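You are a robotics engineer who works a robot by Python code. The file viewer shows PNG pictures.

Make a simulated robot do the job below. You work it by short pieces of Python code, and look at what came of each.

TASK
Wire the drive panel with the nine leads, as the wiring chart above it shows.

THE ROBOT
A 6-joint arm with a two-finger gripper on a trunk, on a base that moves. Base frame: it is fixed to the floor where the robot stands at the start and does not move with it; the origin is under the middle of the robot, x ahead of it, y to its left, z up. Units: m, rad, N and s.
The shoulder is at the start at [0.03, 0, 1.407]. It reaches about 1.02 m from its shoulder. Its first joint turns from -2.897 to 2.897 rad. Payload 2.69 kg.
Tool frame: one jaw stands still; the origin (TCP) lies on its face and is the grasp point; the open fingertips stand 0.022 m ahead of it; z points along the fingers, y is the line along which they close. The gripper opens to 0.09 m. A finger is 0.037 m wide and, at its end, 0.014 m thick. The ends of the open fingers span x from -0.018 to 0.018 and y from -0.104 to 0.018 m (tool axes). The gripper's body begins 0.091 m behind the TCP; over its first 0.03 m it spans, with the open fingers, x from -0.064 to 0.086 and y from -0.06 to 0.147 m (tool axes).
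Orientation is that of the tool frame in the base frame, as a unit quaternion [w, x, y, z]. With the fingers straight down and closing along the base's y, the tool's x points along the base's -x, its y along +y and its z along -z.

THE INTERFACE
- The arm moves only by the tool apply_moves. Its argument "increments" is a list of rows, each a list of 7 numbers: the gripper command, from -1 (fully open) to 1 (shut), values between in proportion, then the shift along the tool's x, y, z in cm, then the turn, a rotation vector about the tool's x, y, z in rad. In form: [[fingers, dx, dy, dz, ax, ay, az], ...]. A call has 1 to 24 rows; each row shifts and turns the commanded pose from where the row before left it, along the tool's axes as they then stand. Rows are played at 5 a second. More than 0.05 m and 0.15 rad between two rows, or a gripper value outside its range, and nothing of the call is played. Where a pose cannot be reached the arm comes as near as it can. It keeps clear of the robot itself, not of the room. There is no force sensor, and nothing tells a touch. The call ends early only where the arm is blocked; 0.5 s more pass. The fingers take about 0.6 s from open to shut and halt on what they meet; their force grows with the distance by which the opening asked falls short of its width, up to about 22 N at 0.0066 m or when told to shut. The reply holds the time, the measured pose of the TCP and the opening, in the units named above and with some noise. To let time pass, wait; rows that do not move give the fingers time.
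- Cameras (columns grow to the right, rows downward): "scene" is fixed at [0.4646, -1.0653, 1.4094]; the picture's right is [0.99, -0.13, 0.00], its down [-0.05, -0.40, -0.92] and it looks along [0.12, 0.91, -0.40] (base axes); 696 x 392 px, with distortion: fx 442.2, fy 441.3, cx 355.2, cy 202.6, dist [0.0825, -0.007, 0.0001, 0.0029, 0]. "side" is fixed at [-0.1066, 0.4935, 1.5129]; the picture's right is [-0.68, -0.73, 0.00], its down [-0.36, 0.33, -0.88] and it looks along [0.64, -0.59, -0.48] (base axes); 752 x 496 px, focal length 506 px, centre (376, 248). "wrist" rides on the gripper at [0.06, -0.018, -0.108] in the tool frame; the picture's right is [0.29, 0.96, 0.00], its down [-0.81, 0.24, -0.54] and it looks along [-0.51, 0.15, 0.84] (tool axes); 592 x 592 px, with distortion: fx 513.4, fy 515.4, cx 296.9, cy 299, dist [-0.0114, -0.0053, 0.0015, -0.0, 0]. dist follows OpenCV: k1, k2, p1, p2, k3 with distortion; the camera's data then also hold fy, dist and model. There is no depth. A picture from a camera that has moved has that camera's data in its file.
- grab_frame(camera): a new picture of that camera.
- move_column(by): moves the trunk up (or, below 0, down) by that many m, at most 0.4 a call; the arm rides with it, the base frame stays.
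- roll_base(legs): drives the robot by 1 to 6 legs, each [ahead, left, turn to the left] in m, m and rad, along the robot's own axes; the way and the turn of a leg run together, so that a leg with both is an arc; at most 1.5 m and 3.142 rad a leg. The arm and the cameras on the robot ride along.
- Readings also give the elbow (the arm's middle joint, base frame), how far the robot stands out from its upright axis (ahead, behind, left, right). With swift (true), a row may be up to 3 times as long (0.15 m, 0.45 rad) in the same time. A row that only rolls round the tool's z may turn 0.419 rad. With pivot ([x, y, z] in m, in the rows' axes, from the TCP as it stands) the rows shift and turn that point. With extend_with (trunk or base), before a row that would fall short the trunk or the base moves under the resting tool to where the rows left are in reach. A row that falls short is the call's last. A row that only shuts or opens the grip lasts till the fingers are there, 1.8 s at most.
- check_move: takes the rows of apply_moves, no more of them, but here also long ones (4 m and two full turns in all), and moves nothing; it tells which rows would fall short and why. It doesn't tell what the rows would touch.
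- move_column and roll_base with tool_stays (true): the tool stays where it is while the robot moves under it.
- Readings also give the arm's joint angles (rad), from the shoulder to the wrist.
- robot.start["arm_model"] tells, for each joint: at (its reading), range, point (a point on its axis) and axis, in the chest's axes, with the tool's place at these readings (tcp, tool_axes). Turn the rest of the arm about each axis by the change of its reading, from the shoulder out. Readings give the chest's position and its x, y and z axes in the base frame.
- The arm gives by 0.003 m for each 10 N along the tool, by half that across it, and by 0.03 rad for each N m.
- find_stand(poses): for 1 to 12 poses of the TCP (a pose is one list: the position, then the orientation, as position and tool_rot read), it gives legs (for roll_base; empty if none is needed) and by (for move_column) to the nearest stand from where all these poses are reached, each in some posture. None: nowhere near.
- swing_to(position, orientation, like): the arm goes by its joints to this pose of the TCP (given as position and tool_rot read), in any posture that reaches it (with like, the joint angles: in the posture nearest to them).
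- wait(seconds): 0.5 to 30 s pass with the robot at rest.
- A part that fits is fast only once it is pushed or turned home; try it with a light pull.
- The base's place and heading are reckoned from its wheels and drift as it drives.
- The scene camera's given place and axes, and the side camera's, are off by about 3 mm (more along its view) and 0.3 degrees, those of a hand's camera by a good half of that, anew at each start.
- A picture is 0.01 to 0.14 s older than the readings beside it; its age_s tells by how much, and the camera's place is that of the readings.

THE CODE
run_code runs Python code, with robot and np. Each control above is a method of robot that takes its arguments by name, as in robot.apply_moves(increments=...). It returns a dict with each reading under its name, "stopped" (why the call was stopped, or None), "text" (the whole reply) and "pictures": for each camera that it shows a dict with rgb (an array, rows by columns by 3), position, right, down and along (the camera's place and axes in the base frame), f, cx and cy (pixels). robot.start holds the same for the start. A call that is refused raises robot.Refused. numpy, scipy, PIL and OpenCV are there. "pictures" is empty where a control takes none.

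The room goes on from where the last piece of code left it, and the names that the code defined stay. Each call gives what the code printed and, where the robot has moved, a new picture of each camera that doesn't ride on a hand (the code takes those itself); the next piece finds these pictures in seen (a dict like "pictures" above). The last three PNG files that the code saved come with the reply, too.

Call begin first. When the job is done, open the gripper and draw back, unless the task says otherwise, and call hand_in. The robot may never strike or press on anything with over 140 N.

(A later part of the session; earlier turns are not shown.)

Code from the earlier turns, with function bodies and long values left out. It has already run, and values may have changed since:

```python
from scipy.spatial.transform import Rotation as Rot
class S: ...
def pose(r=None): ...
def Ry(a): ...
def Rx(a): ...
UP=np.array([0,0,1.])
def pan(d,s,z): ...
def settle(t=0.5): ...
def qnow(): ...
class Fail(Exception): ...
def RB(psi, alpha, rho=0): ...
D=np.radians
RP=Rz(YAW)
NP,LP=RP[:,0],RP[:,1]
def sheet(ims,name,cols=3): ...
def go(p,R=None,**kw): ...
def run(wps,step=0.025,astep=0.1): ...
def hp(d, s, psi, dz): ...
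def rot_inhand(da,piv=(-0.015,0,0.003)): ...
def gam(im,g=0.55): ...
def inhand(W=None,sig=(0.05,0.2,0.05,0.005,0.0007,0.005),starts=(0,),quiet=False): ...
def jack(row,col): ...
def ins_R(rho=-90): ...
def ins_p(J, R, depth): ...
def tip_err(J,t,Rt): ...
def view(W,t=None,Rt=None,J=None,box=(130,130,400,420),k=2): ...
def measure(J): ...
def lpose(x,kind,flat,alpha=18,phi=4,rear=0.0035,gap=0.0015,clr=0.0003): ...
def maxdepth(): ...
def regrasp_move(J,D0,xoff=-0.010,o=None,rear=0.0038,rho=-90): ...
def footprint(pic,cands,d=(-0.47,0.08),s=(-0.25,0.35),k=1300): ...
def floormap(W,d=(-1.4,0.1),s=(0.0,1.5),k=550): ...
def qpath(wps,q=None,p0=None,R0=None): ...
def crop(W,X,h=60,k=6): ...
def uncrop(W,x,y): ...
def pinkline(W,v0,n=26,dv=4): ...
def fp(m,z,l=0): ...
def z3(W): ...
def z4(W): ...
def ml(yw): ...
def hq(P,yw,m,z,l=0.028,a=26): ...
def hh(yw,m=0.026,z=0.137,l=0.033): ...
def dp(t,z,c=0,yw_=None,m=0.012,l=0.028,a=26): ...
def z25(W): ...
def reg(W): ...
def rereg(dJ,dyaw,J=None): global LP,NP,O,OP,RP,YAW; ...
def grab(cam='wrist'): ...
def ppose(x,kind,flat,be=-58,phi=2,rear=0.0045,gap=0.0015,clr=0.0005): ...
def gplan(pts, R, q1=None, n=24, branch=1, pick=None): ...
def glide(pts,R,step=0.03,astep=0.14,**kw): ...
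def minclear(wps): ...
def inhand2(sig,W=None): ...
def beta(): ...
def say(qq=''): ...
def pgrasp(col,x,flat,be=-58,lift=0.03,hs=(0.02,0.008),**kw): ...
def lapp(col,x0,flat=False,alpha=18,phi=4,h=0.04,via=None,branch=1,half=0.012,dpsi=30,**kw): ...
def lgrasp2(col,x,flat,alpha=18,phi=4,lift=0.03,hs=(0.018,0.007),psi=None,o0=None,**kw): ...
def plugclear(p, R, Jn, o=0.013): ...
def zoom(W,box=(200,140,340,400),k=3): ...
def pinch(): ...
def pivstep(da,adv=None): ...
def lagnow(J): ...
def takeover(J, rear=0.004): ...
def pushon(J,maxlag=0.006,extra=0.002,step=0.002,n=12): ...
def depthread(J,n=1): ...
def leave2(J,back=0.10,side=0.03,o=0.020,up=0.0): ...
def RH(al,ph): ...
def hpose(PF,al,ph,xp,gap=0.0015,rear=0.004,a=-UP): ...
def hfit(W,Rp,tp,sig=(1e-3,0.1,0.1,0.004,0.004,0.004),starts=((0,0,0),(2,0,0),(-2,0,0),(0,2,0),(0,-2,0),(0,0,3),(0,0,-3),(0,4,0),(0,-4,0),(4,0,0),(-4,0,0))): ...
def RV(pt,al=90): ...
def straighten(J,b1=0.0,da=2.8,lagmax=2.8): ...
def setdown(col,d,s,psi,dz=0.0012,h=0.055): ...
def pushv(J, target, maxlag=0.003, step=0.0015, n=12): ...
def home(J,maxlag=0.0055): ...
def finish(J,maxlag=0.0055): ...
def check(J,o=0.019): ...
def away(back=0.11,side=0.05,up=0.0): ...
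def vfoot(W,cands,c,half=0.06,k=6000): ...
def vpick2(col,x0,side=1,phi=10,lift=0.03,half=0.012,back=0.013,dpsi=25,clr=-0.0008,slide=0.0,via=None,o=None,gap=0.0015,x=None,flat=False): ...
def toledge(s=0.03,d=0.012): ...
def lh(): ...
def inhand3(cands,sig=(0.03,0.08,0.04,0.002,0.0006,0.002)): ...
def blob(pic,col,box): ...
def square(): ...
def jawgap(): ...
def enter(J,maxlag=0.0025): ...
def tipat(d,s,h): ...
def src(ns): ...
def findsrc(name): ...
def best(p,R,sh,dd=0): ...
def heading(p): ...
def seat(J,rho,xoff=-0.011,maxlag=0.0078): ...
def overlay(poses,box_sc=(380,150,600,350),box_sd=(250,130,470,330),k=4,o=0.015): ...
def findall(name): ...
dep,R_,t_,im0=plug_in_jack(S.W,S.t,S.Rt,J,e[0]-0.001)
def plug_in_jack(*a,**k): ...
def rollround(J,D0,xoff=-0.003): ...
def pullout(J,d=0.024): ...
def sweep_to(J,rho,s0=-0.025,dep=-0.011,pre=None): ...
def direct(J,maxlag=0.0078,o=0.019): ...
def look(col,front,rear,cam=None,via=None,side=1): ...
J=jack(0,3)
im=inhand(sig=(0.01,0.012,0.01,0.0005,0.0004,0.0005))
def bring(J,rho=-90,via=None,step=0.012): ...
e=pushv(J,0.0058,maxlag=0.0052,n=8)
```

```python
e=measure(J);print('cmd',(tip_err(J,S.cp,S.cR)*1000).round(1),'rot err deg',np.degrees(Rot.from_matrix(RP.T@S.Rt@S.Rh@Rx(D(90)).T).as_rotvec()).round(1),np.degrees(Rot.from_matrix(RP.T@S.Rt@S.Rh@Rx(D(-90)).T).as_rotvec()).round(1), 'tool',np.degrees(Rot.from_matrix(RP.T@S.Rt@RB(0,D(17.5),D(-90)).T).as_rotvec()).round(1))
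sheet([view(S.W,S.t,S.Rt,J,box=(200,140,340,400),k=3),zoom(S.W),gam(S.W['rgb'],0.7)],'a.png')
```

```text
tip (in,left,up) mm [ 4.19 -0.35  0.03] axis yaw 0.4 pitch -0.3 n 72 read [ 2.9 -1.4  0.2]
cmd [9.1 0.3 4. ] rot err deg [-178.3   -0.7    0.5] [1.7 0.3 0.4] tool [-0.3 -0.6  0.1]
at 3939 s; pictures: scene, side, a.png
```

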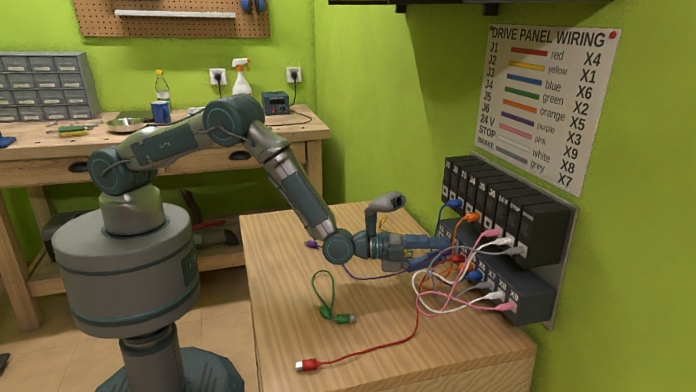

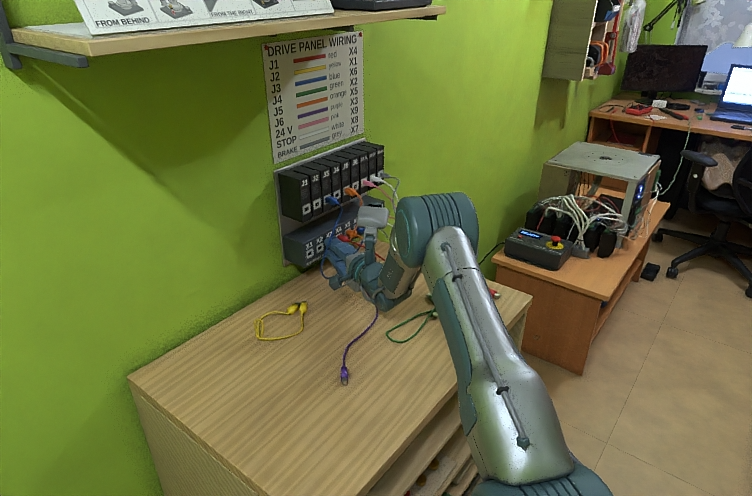

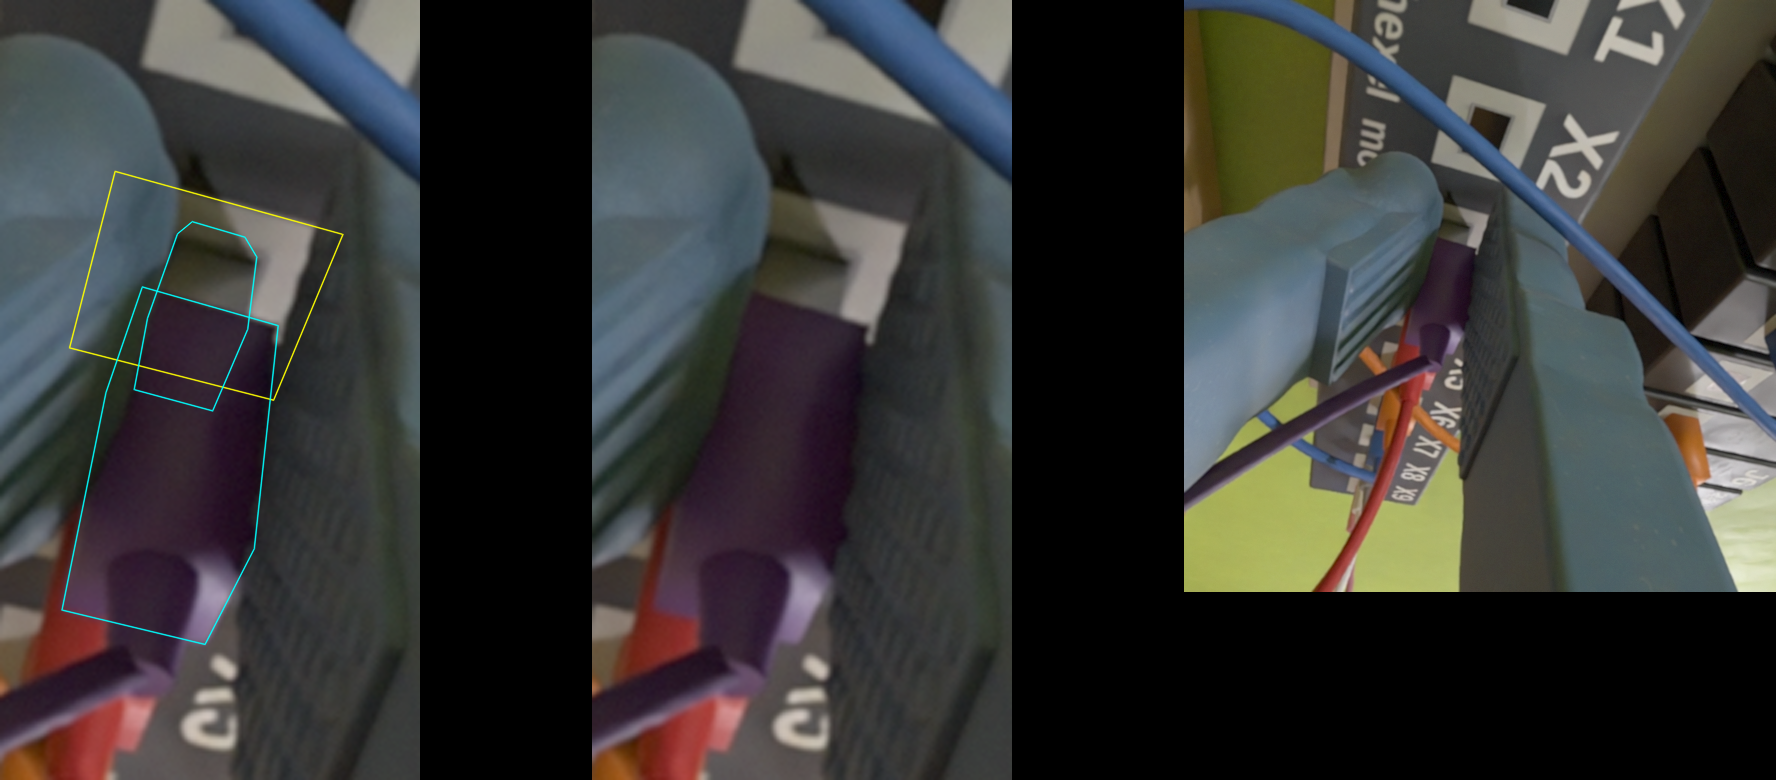

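```python
def ease(J,keep=0.0005):
    e=(tip_err(J,S.cp,S.cR)-tip_err(J,*pose()))*[0,1,1];print('side load',(e*1000).round(1));e=np.sign(e)*np.maximum(np.abs(e)-keep,0);go(S.cp-RP@e,step=0.002)
ease(J,0.001);e=pushv(J,0.0058,maxlag=0.0055,n=5) if measure(J)[0]<0.0055 else tip_err(J,S.t,S.Rt);print('jaw gap %.1f'%(jawgap()*1000))
if e[0]<0.005: raise Fail('not entered')
regrasp_move(J,e[0]-0.001,xoff=-0.001,rho=-90,o=0.0175);dep,R_,t_,im0=plug_in_jack(S.W,S.t,S.Rt,J,e[0]-0.001)
sheet([gam(im0,0.7),gam(S.W['rgb'],0.7)],'a.png')
```

```text
side load [0.  1.7 3.8]
tip (in,left,up) mm [ 5.27 -0.44 -0.12] axis yaw 0.4 pitch -0.0 n 73 read [ 4.5 -1.6  0.4]
tip (in,left,up) mm [ 5.5  -0.43 -0.13] axis yaw 0.4 pitch -0.0 n 69 read [ 4.7 -1.6  0.3]
7.0(-0.5 -0.2) lag 4.5 open 0.0115
jaw gap -0.2
tip (in,left,up) mm [ 6.25 -0.19 -1.13] axis yaw -0.1 pitch 0.0 n 92 read [ 5.7 -1.4 -0.3]
tip (in,left,up) mm [ 6.6  -0.04 -0.04] axis yaw -0.1 pitch -0.0 n 91 read [ 5.4 -0.6 -0.4]
plug in jack (80, 0.82) depth 7.4 yaw 2.5 pitch 4.1 in tool [-1.4 -7.5 26. ] beta 2.5 side 4.1
at 3946 s; pictures: scene, side, a.png
```

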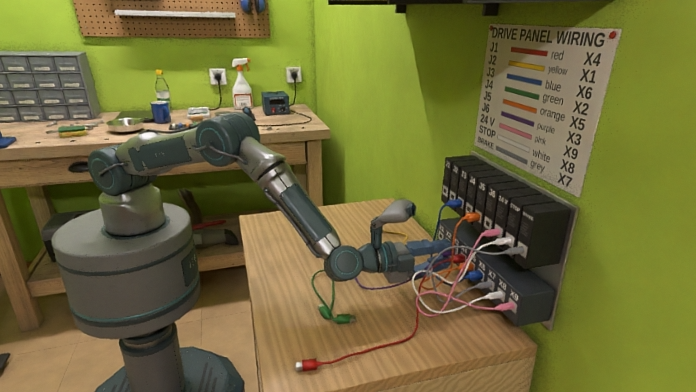

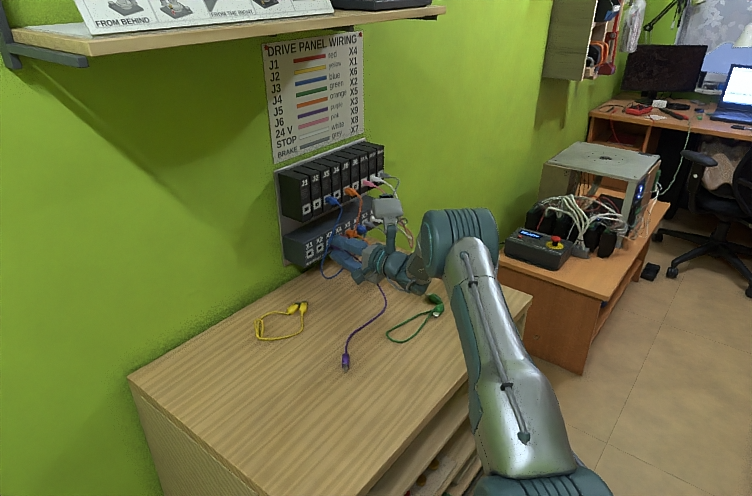

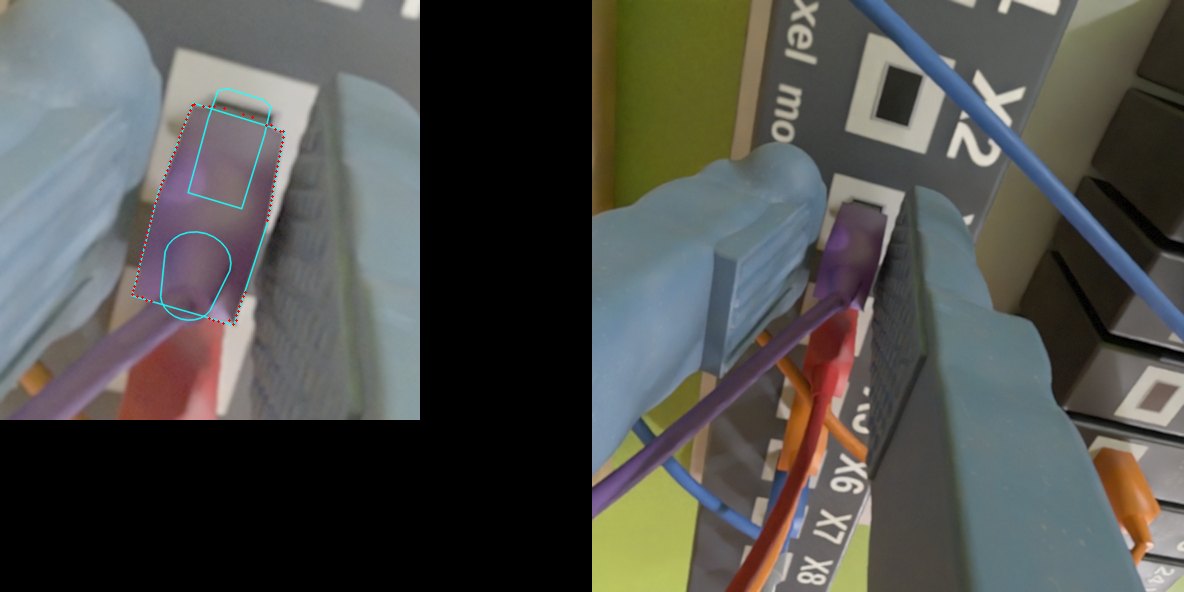

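```python
pullout(J)
if abs(beta())>1: rot_inhand(-beta()*0.4,pinch())
J=jack(1,6)
bring(J,-90,via=lambda R:[(S.cp-NP*0.06,R),(ins_p(jack(1,2),R,-0.08)+UP*0.03,R),(ins_p(J,R,-0.075)+UP*0.05,R),(ins_p(J,R,-0.035)+UP*0.025,R)])
```

```text
opening 0.0121 pinch x -2.4 shift 1.0
in hand (36, 0.86) [-1.4 -6.5 25. ] alpha 1.3 side -0.5 roll -0.0 open 0.0121
maxdepth 15.6
tip (in,left,up) mm [-16.62  -0.23   1.57] axis yaw 1.3 pitch -0.7 n 114 read [-16.7  -1.6   1.5]
in hand (37, 0.93) [-1.4 -6.4 25.1] alpha 1.1 side -0.3 roll 0.0 open 0.0121
maxdepth 15.8 q [ 0.75  1.13  0.    0.88  1.9   0.98 -0.55]
tip (in,left,up) mm [-20.25  -3.08  -1.38] axis yaw -0.0 pitch -0.1 n 51 read [-21.2  -3.9  -0.8]
at 3963 s; pictures: scene, side, a.png
```

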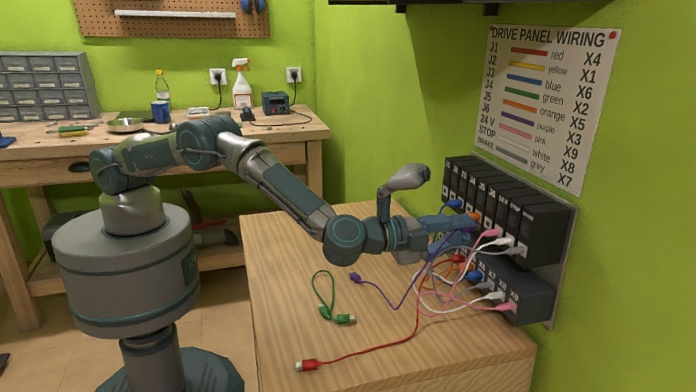

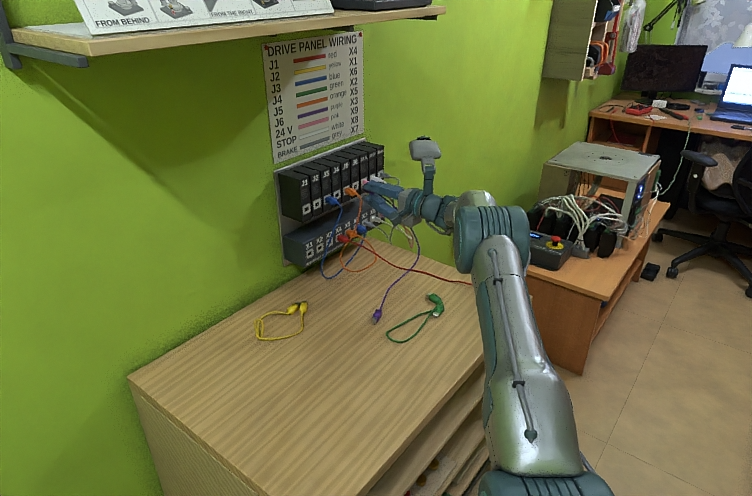

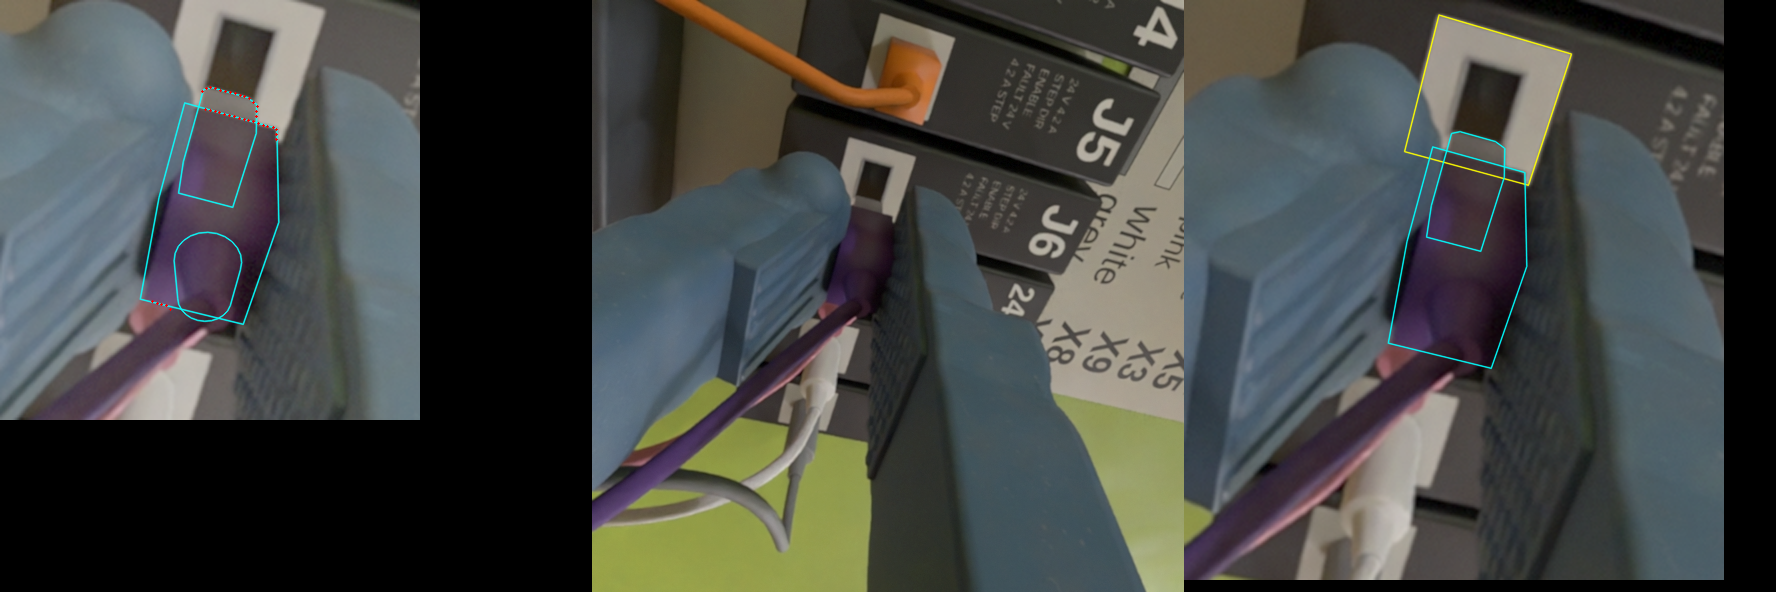

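```python
def align(J,depth=-0.004,tol=0.0005,n=6):
    for i in range(n+1):
        e=measure(J);e[0]-=depth
        if (np.abs(e[1:]).max()<tol+0.0001*i and abs(e[0])<0.0012) or i==n: break
        e=np.where(np.abs(e)<0.0003,0,e);go(S.cp-RP@e*(0.85 if i<1 else 0.6),step=0.005)
    return e
def enter(J,maxlag=0.003):
    e=tip_err(J,S.t,S.Rt);go(S.cp+NP*(-0.006-e[0])-RP@(e*[0,1,1]),step=0.005);e=align(J,-0.0025,tol=0.0005,n=5);ims=[zoom(S.W)];e=tip_err(J,S.t,S.Rt);tgt=min(e[0]+jawgap()-0.0009,0.0075)
    base=max(lagnow(J)/1000,0);S.pen=0.012;e=pushv(J,tgt-0.0004,maxlag=maxlag+base,n=14)
    if 0.0015<e[0]<tgt-0.001: ease(J,0.001);e=pushv(J,tgt-0.0004,maxlag=maxlag+base+0.001,n=6)
    ims+=[zoom(S.W),view(S.W,S.t,S.Rt,J,box=(200,140,340,400),k=3)];print('target %.1f jaw gap %.1f'%(tgt*1000,jawgap()*1000));sheet(ims,'a.png');return e
direct(J,maxlag=0.008)
```

```text
tip (in,left,up) mm [-8.29 -0.19  0.14] axis yaw 0.0 pitch -0.1 n 45 read [-9.8 -2.   1.7]
tip (in,left,up) mm [-2.51  0.26 -0.58] axis yaw 0.0 pitch -0.0 n 42 read [-3.8 -1.   0.1]
tip (in,left,up) mm [-2.52  0.26 -0.59] axis yaw 0.1 pitch -0.0 n 42 read [-3.8 -1.   0.1]
-0.9(0.5 -0.6) lag 2.9 | 0.7(-0.3 -0.6) lag 2.8 | 2.1(-0.8 -0.1) lag 3.2 | 3.1(-0.5 -0.1) lag 3.8 | 4.7(-0.5 -0.2) lag 3.7 | 6.7(-0.2 -0.2) lag 3.2 | 7.0(-0.2 -0.2) lag 4.4 | 7.8(-0.2 -0.2) lag 5.2 open 0.0115
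target 7.5 jaw gap 7.9
tip (in,left,up) mm [ 7.82 -0.18 -0.16] axis yaw -0.1 pitch 0.0 n 45 read [ 5.5 -1.2 -0.2]
8.6(-0.2 -0.2) lag 6.3 | 11.1(-0.5 -0.1) lag 5.5 | 12.6(-0.5 -0.2) lag 5.9 | 13.6(-0.5 -0.2) lag 6.3 | 13.6(-0.5 -0.2) lag 8.0 | 13.8(-0.5 -0.3) lag 9.5 open 0.0115
jaw 2.0
plug in jack (21, 0.84) depth 12.7 yaw -0.1 pitch 0.2 in tool [-0.9 -6.2 24.1] beta 0.9 side 0.0
plug in jack (71, 0.93) depth 12.6 yaw -1.2 pitch 1.7 in tool [-2.3 -6.6 27.7] beta 0.1 side 1.4
at 3985 s; pictures: scene, side, a.png
```

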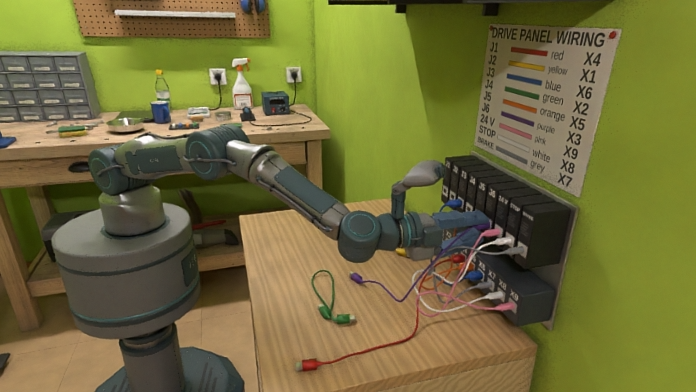

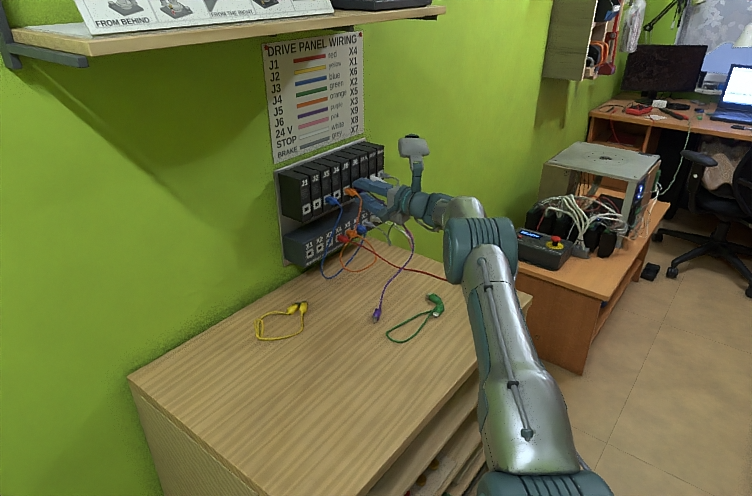

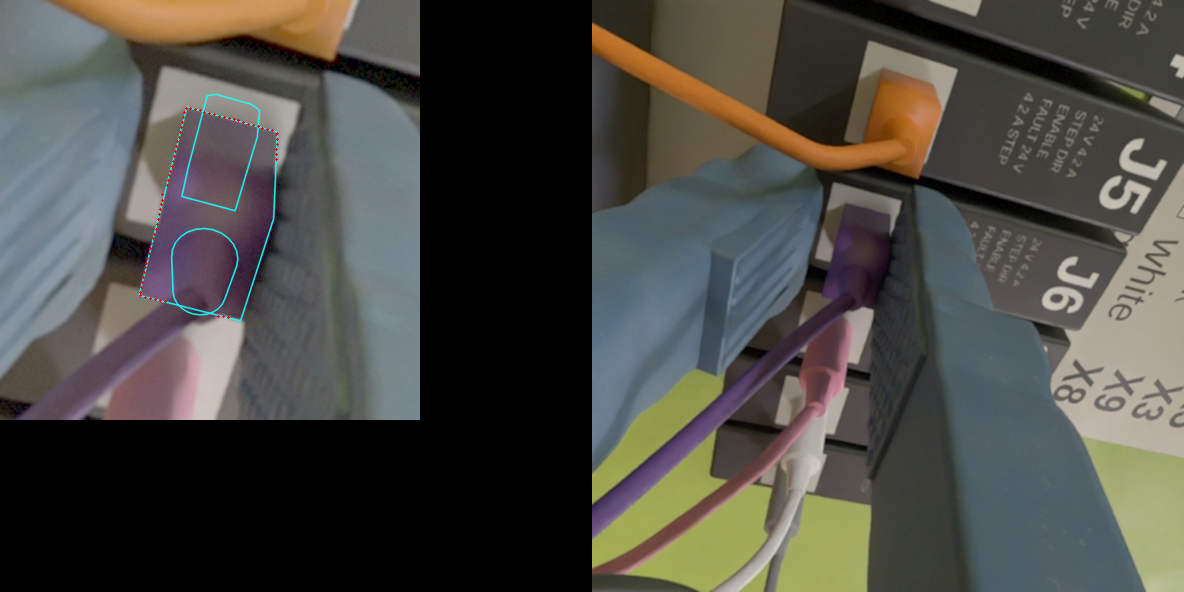

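```python
def away2(back=0.13,side=0.05,up=0.0):
    S.pen=0.012;X=S.cR[:,0]
    try: run([(S.cp-NP*0.042,S.cR),(S.cp-NP*0.07+X*side*0.4,S.cR),(S.cp-NP*back+X*side+UP*up,S.cR)],step=0.01);settle()
    finally: S.pen=0.004
away2(0.14,0.08,0.01)
xb,fl=look('purple',(375,318),(379,310),via=[pan(-0.24,0.03,1.04)])
```

```text
[-0.219 -0.019] 121.0
purple score 1.26 ds [-0.2201 -0.0157] psi 123.7 up [(108, 0.86), (59, 0.44)]
[0.46 0.82 0.   1.12 0.02 1.24 0.57]
at 3997 s; pictures: scene, side, a.png
```

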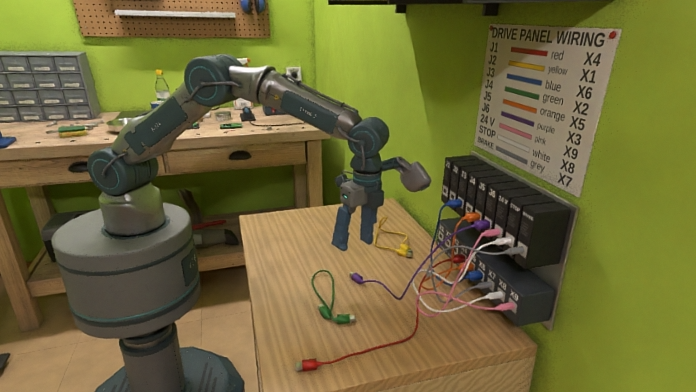

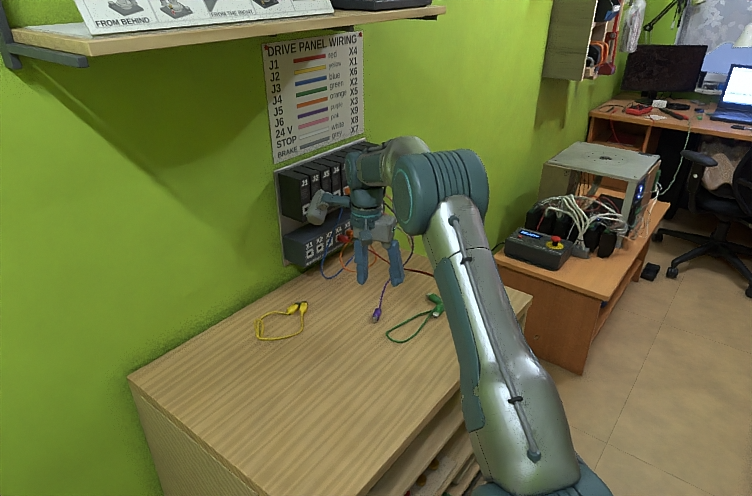

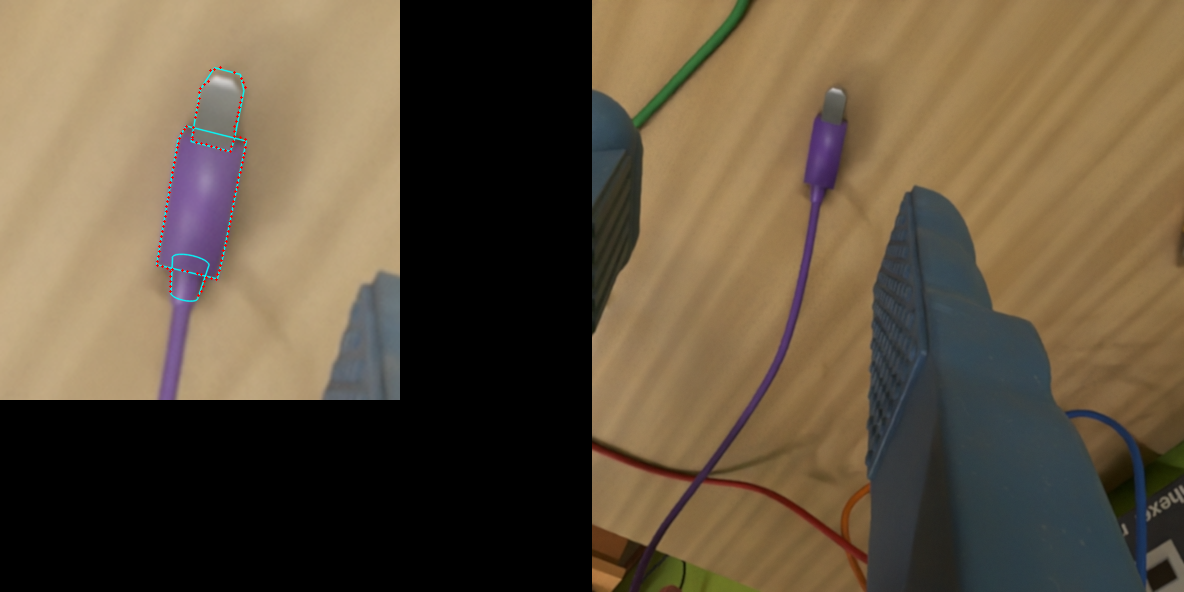

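```python
vpick2('purple',xb,side=-1,phi=8,back=0.008,clr=0.0003,half=0.008,dpsi=15)
wps=[hp(-0.23,-0.03,95,0.03),hp(-0.21,-0.04,40,0.025),hp(-0.16,-0.035,-20,0.02),hp(-0.125,-0.03,-45,0.015),hp(-0.105,-0.035,-15,0.012)];qpath(wps);print(minclear(wps))
```

```text
purple score 1.34 ds [-0.2196 -0.0148] psi 123.4 up [(113, 0.8), (52, 0.36)]
descend [-1.1  0.  -0.3]
opening 0.0118 0.0118 q [ 0.44  0.87  0.    1.22 -0.13  1.13 -2.53]
True [-0.235 -0.024  0.852] [ 0.45  0.85  0.    1.26 -0.08  1.16 -2.07] elbow [-0.48 -0.22  1.24] wrist [-0.2  -0.02  1.09]
True [-0.218 -0.04   0.847] [ 0.46  0.87  0.    1.23  0.06  1.17 -1.19] elbow [-0.48 -0.22  1.24] wrist [-0.2  -0.01  1.08]
True [-0.164 -0.042  0.842] [ 0.44  0.92  0.    1.15  0.16  1.09 -0.16] elbow [-0.46 -0.21  1.22] wrist [-0.18 -0.01  1.08]
True [-0.125 -0.038  0.837] [0.41 0.98 0.   1.04 0.15 1.08 0.31] elbow [-0.45 -0.22  1.2 ] wrist [-0.15 -0.02  1.07]
True [-0.109 -0.042  0.834] [ 0.4   1.08  0.    0.84  0.15  1.24 -0.18] elbow [-0.43 -0.21  1.16] wrist [-0.12 -0.01  1.07]
(np.float64(0.012), 'table')
at 4014 s; pictures: scene, side, a.png
```

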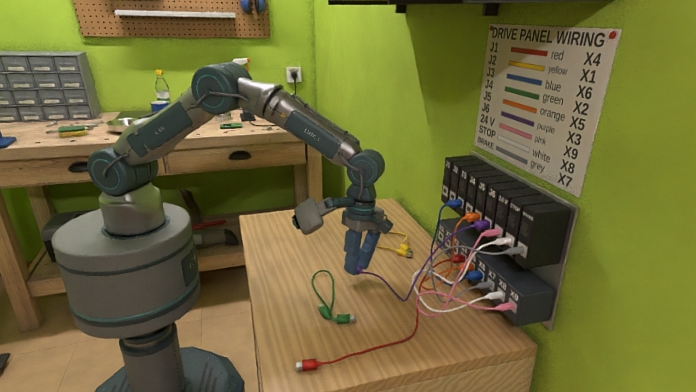

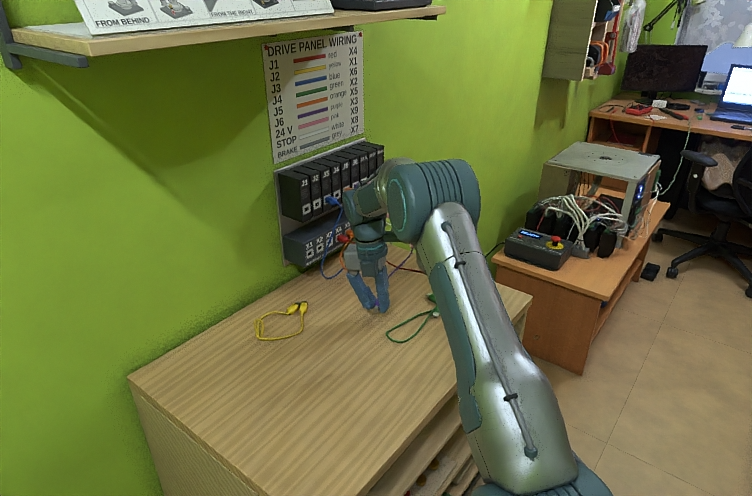

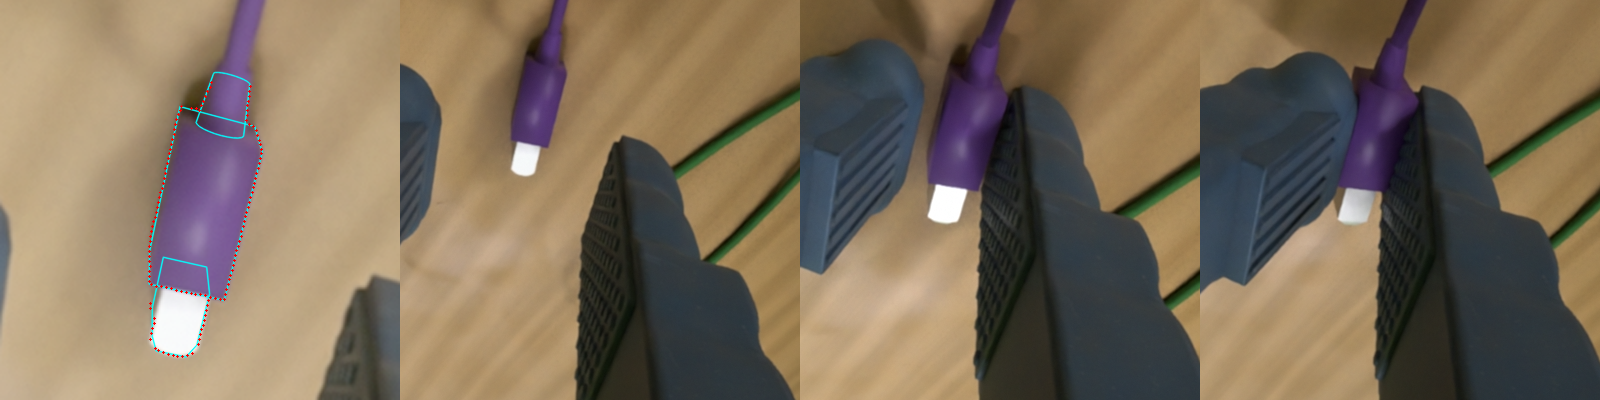

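```python
run(wps,step=0.012,astep=0.08);settle();print(S.last['opening'])
x,fl=setdown('purple',-0.105,-0.035,-10,dz=0.0005)
fpim=footprint(grab('scene'),[lpose(x,'rect',fl,17,4)],d=(-0.45,0.02),s=(-0.3,0.3))
sheet([fpim,S.W['rgb']],'a.png',cols=2)
```

```text
0.0118
purple score 1.28 ds [-0.1128 -0.0283] psi 50.0 up [(122, 0.85), (73, 0.48)]
at 4031 s; pictures: scene, side, a.png
```

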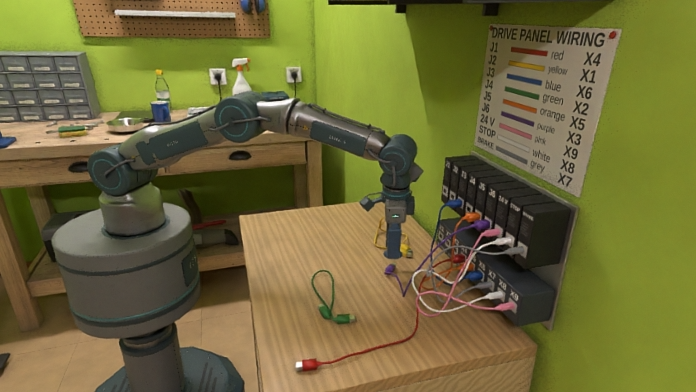

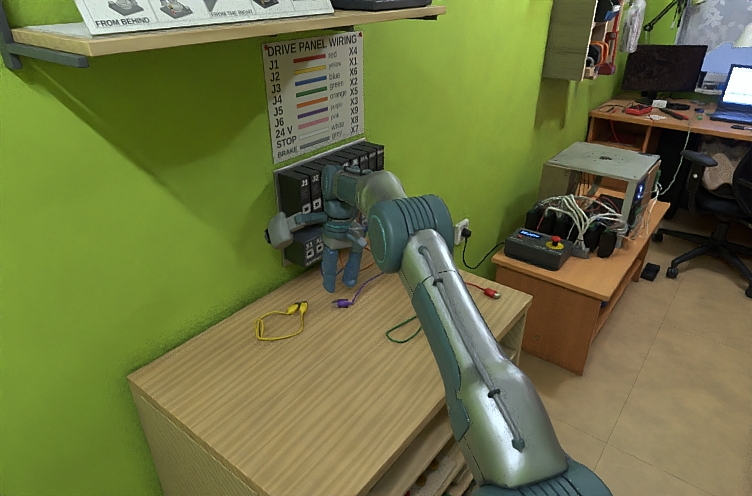

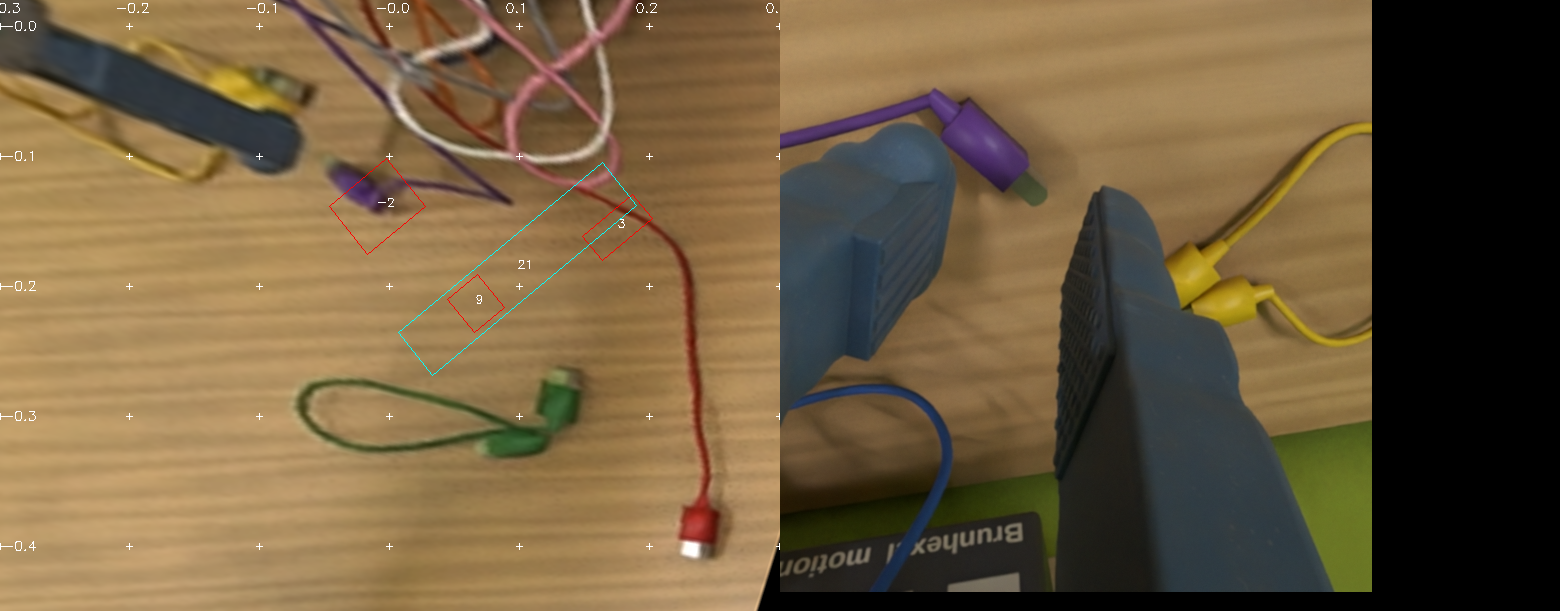

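```python
x,fl=lapp('purple',np.r_[x[:2],D(35)],False,alpha=17,phi=4,via=[pan(-0.22,-0.08,1.0)],h=0.035)
sheet([S.im,S.W['rgb']],'a.png');print(qnow().round(2))
```

```text
purple score 1.33 ds [-0.1132 -0.0275] psi 50.3 up [(110, 0.88), (56, 0.44)]
[0.73 0.98 0.   1.46 1.57 1.18 0.67]
at 4041 s; pictures: scene, side, a.png
```

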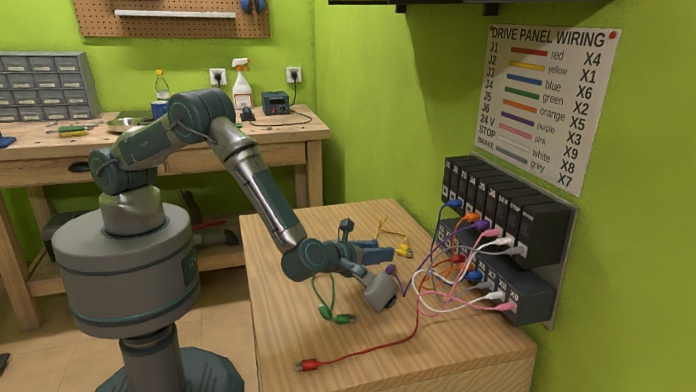

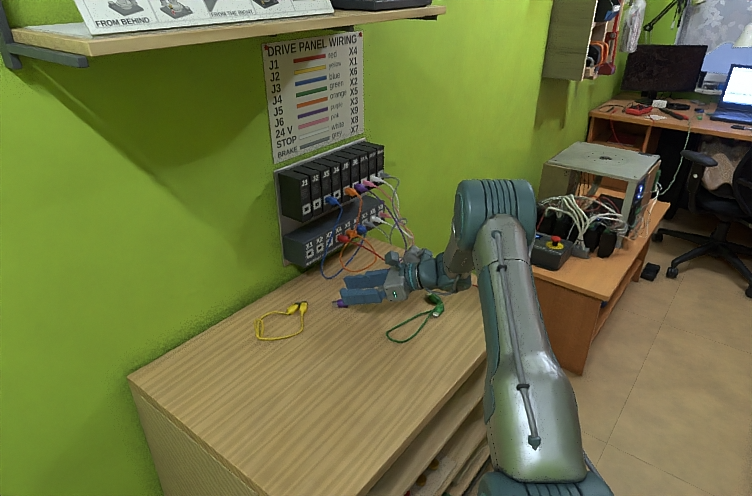

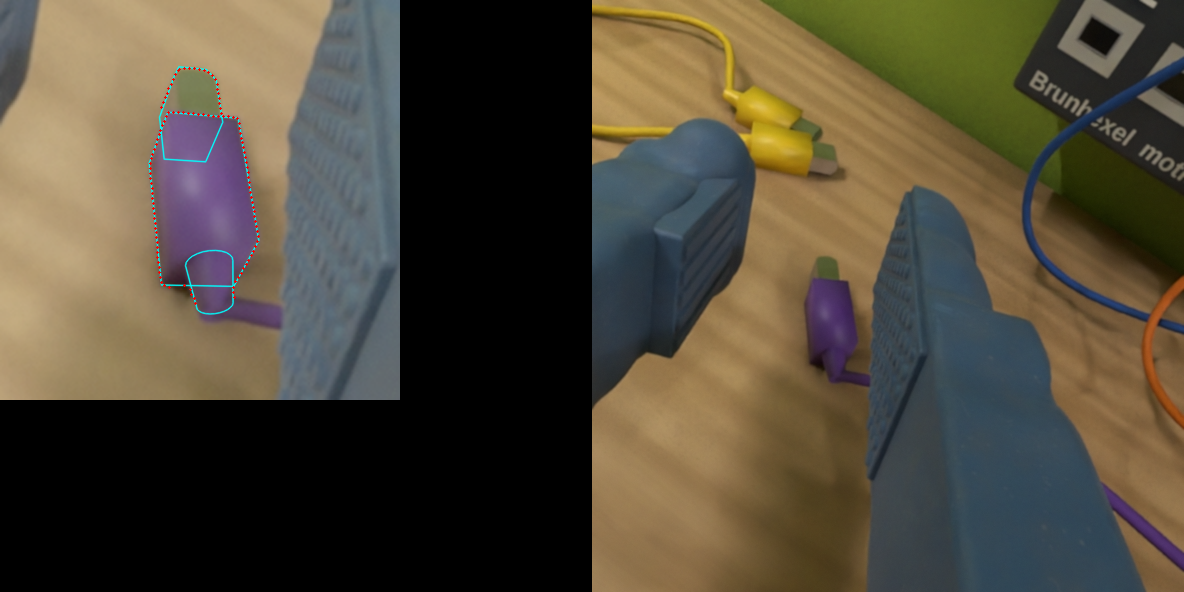

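```python
lgrasp2('purple',x,False,17,4,lift=0.03,hs=(0.018,0.007),rear=0.004,psi=D(43),gap=0.001);square();
```

```text
clearances [ 9. 21.  3.  5.]
 h 0.018 (127, 0.87) moved 1.2 psi 52.5
 h 0.007 (141, 0.95) moved 1.1 psi 54.9
 refit (141, 0.95) need [ 1.3 -0.5 -6. ] psi 54.9
 refit (143, 0.93) need [-0.6  0.4  0.3] psi 54.1
expected [-9.1 -6.1 24.7] alpha 17.2
opening 0.0119 0.0119 q [0.71 1.09 0.   1.25 1.45 1.26 0.77]
in hand (60, 0.94) [-8.7 -6.7 23.6] alpha 20.2 side -0.7 roll 5.5 open 0.0119
maxdepth 5.2
in hand (51, 0.78) [-8.6 -6.5 23.5] alpha 20.1 side 0.3 roll 2.4 open 0.0119
at 4051 s; pictures: scene, side, a.png
```

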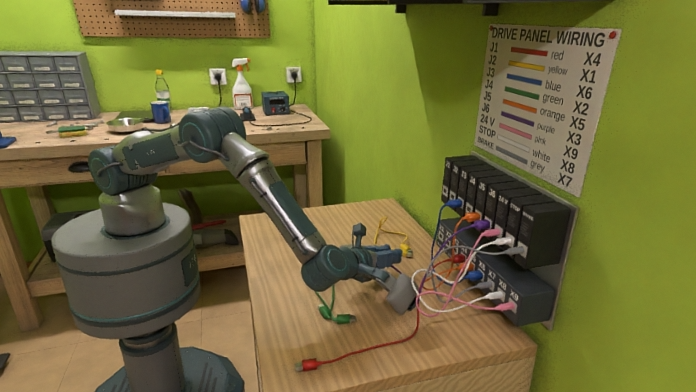

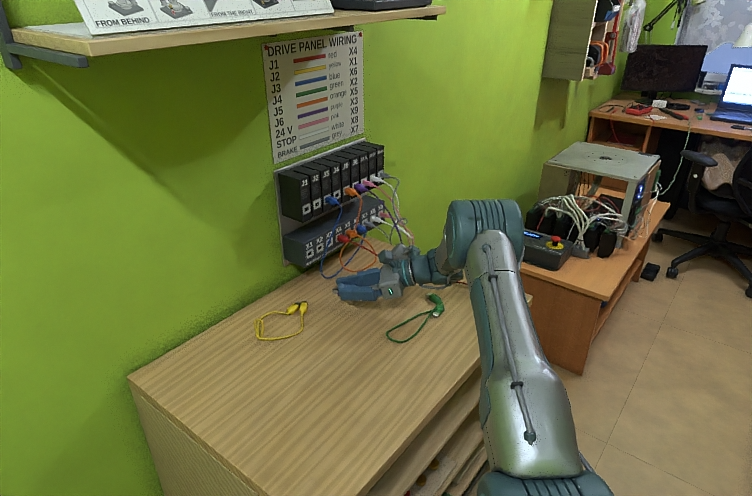

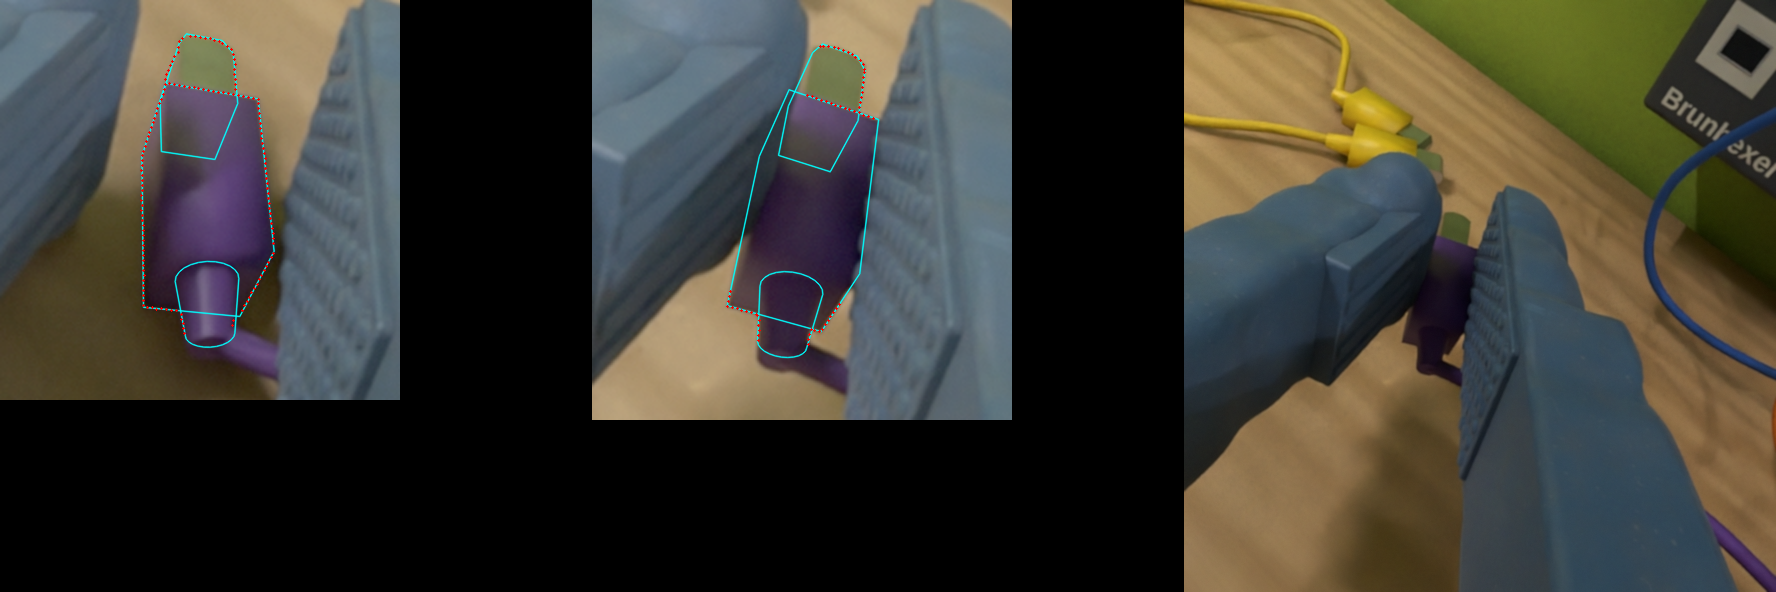

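```python
J=jack(0,3)
bring(J,-90,via=lambda R:[(pan(-0.15,-0.05,0.87),RB(D(22),D(16),D(-4))),(pan(-0.15,-0.05,0.92),RB(D(14),D(14),D(-20))),(ins_p(J,R,-0.085)+LP*0.06+UP*0.025,R@Ry(D(8))),(ins_p(J,R,-0.05)+LP*0.005+UP*0.005,R)])
```

```text
in hand (54, 0.83) [-8.4 -6.5 23.3] alpha 20.6 side 0.1 roll 2.9 open 0.0119
maxdepth 4.7 q [ 0.52  1.01  0.    1.54  2.75  1.02 -1.39]
tip (in,left,up) mm [-23.03  -1.08  -3.27] axis yaw 0.2 pitch -0.4 n 86 read [-24.3  -1.9  -1.9]
at 4061 s; pictures: scene, side, a.png
```

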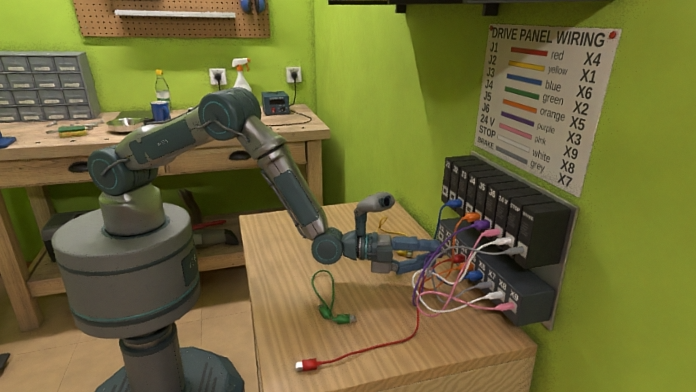

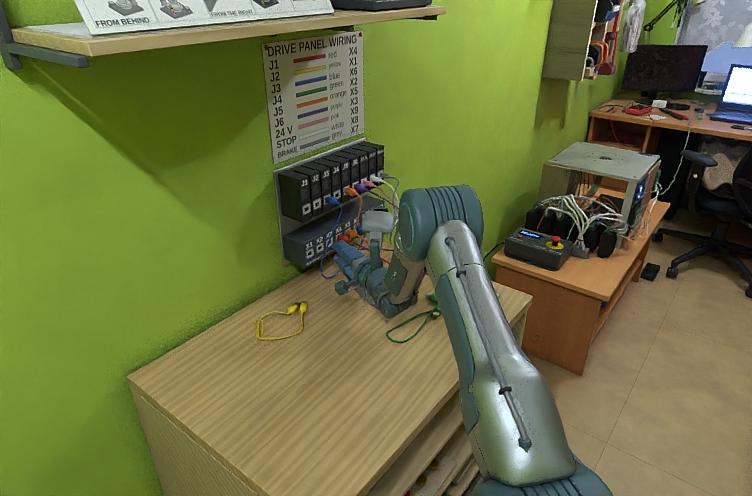

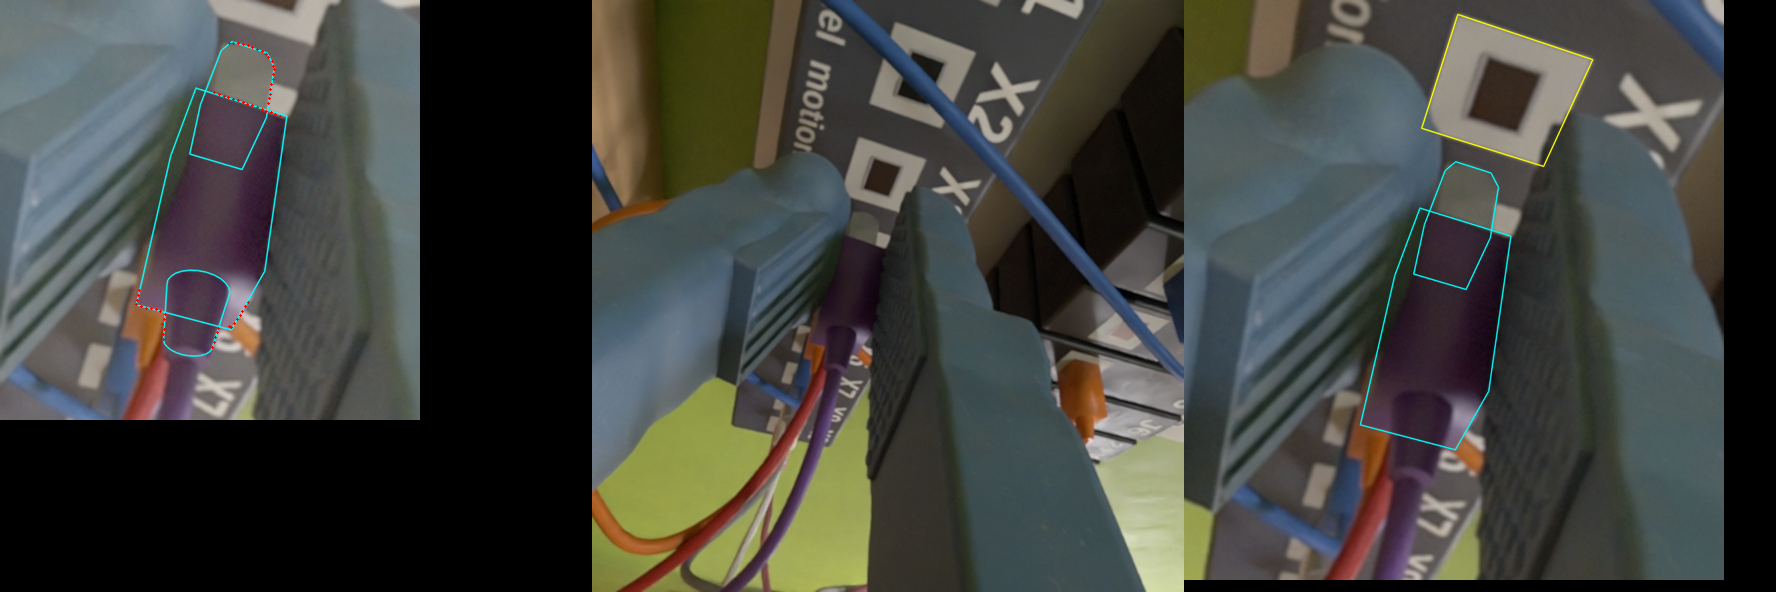

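```python
e=enter(J);print('lag',lagnow(J))
if e[0]<0.003: raise Fail('not entered')
for i in range(3):
    if e[0]>0.0062: break
    pivstep(2.5);e=measure(J);print('jaw gap %.1f lag %.1f'%(jawgap()*1000,lagnow(J)),S.last['opening'])
dep,R_,t_,im0=plug_in_jack(S.W,S.t,S.Rt,J,e[0]);sheet([gam(im0,0.7),zoom(S.W,k=2)],'b.png')
```

```text
tip (in,left,up) mm [-4.54 -1.42  0.68] axis yaw 0.2 pitch -0.3 n 70 read [-4.5 -2.5  2.5]
tip (in,left,up) mm [-2.91 -0.45 -0.28] axis yaw 0.2 pitch -0.3 n 66 read [-3.7 -1.5  1. ]
tip (in,left,up) mm [-2.92 -0.44 -0.31] axis yaw 0.2 pitch -0.4 n 68 read [-3.7 -1.5  1. ]
-1.8(-0.5 0.8) lag 2.7 | -0.7(-0.7 -0.2) lag 3.1 | 0.4(-0.8 -0.1) lag 3.5 | 2.0(-0.1 0.3) lag 3.5 | 2.7(-0.3 0.3) lag 4.3 | 3.4(-0.4 0.2) lag 5.2 | 4.4(-0.5 0.2) lag 5.6 open 0.0119
target 3.9 jaw gap 0.3
lag 5.510224728025923
tip (in,left,up) mm [ 5.18 -1.68  0.29] axis yaw -0.2 pitch -0.3 n 68 read [ 4.5 -1.6  1.1]
jaw gap 0.6 lag 5.9 0.0119
tip (in,left,up) mm [ 5.96 -2.66  0.19] axis yaw -0.5 pitch -0.6 n 72 read [ 5.9 -3.4 -0.4]
jaw gap 0.8 lag 5.7 0.0119
tip (in,left,up) mm [ 7.19 -2.57  0.22] axis yaw -0.6 pitch -0.5 n 76 read [ 6.5 -4.4  0.5]
jaw gap 0.8 lag 6.3 0.0119
plug in jack (37, 0.86) depth 5.3 yaw 0.2 pitch -0.6 in tool [-9.1 -6.6 21.8] beta 13.8 side 0.0
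at 4078 s; pictures: scene, side, a.png, b.png
```

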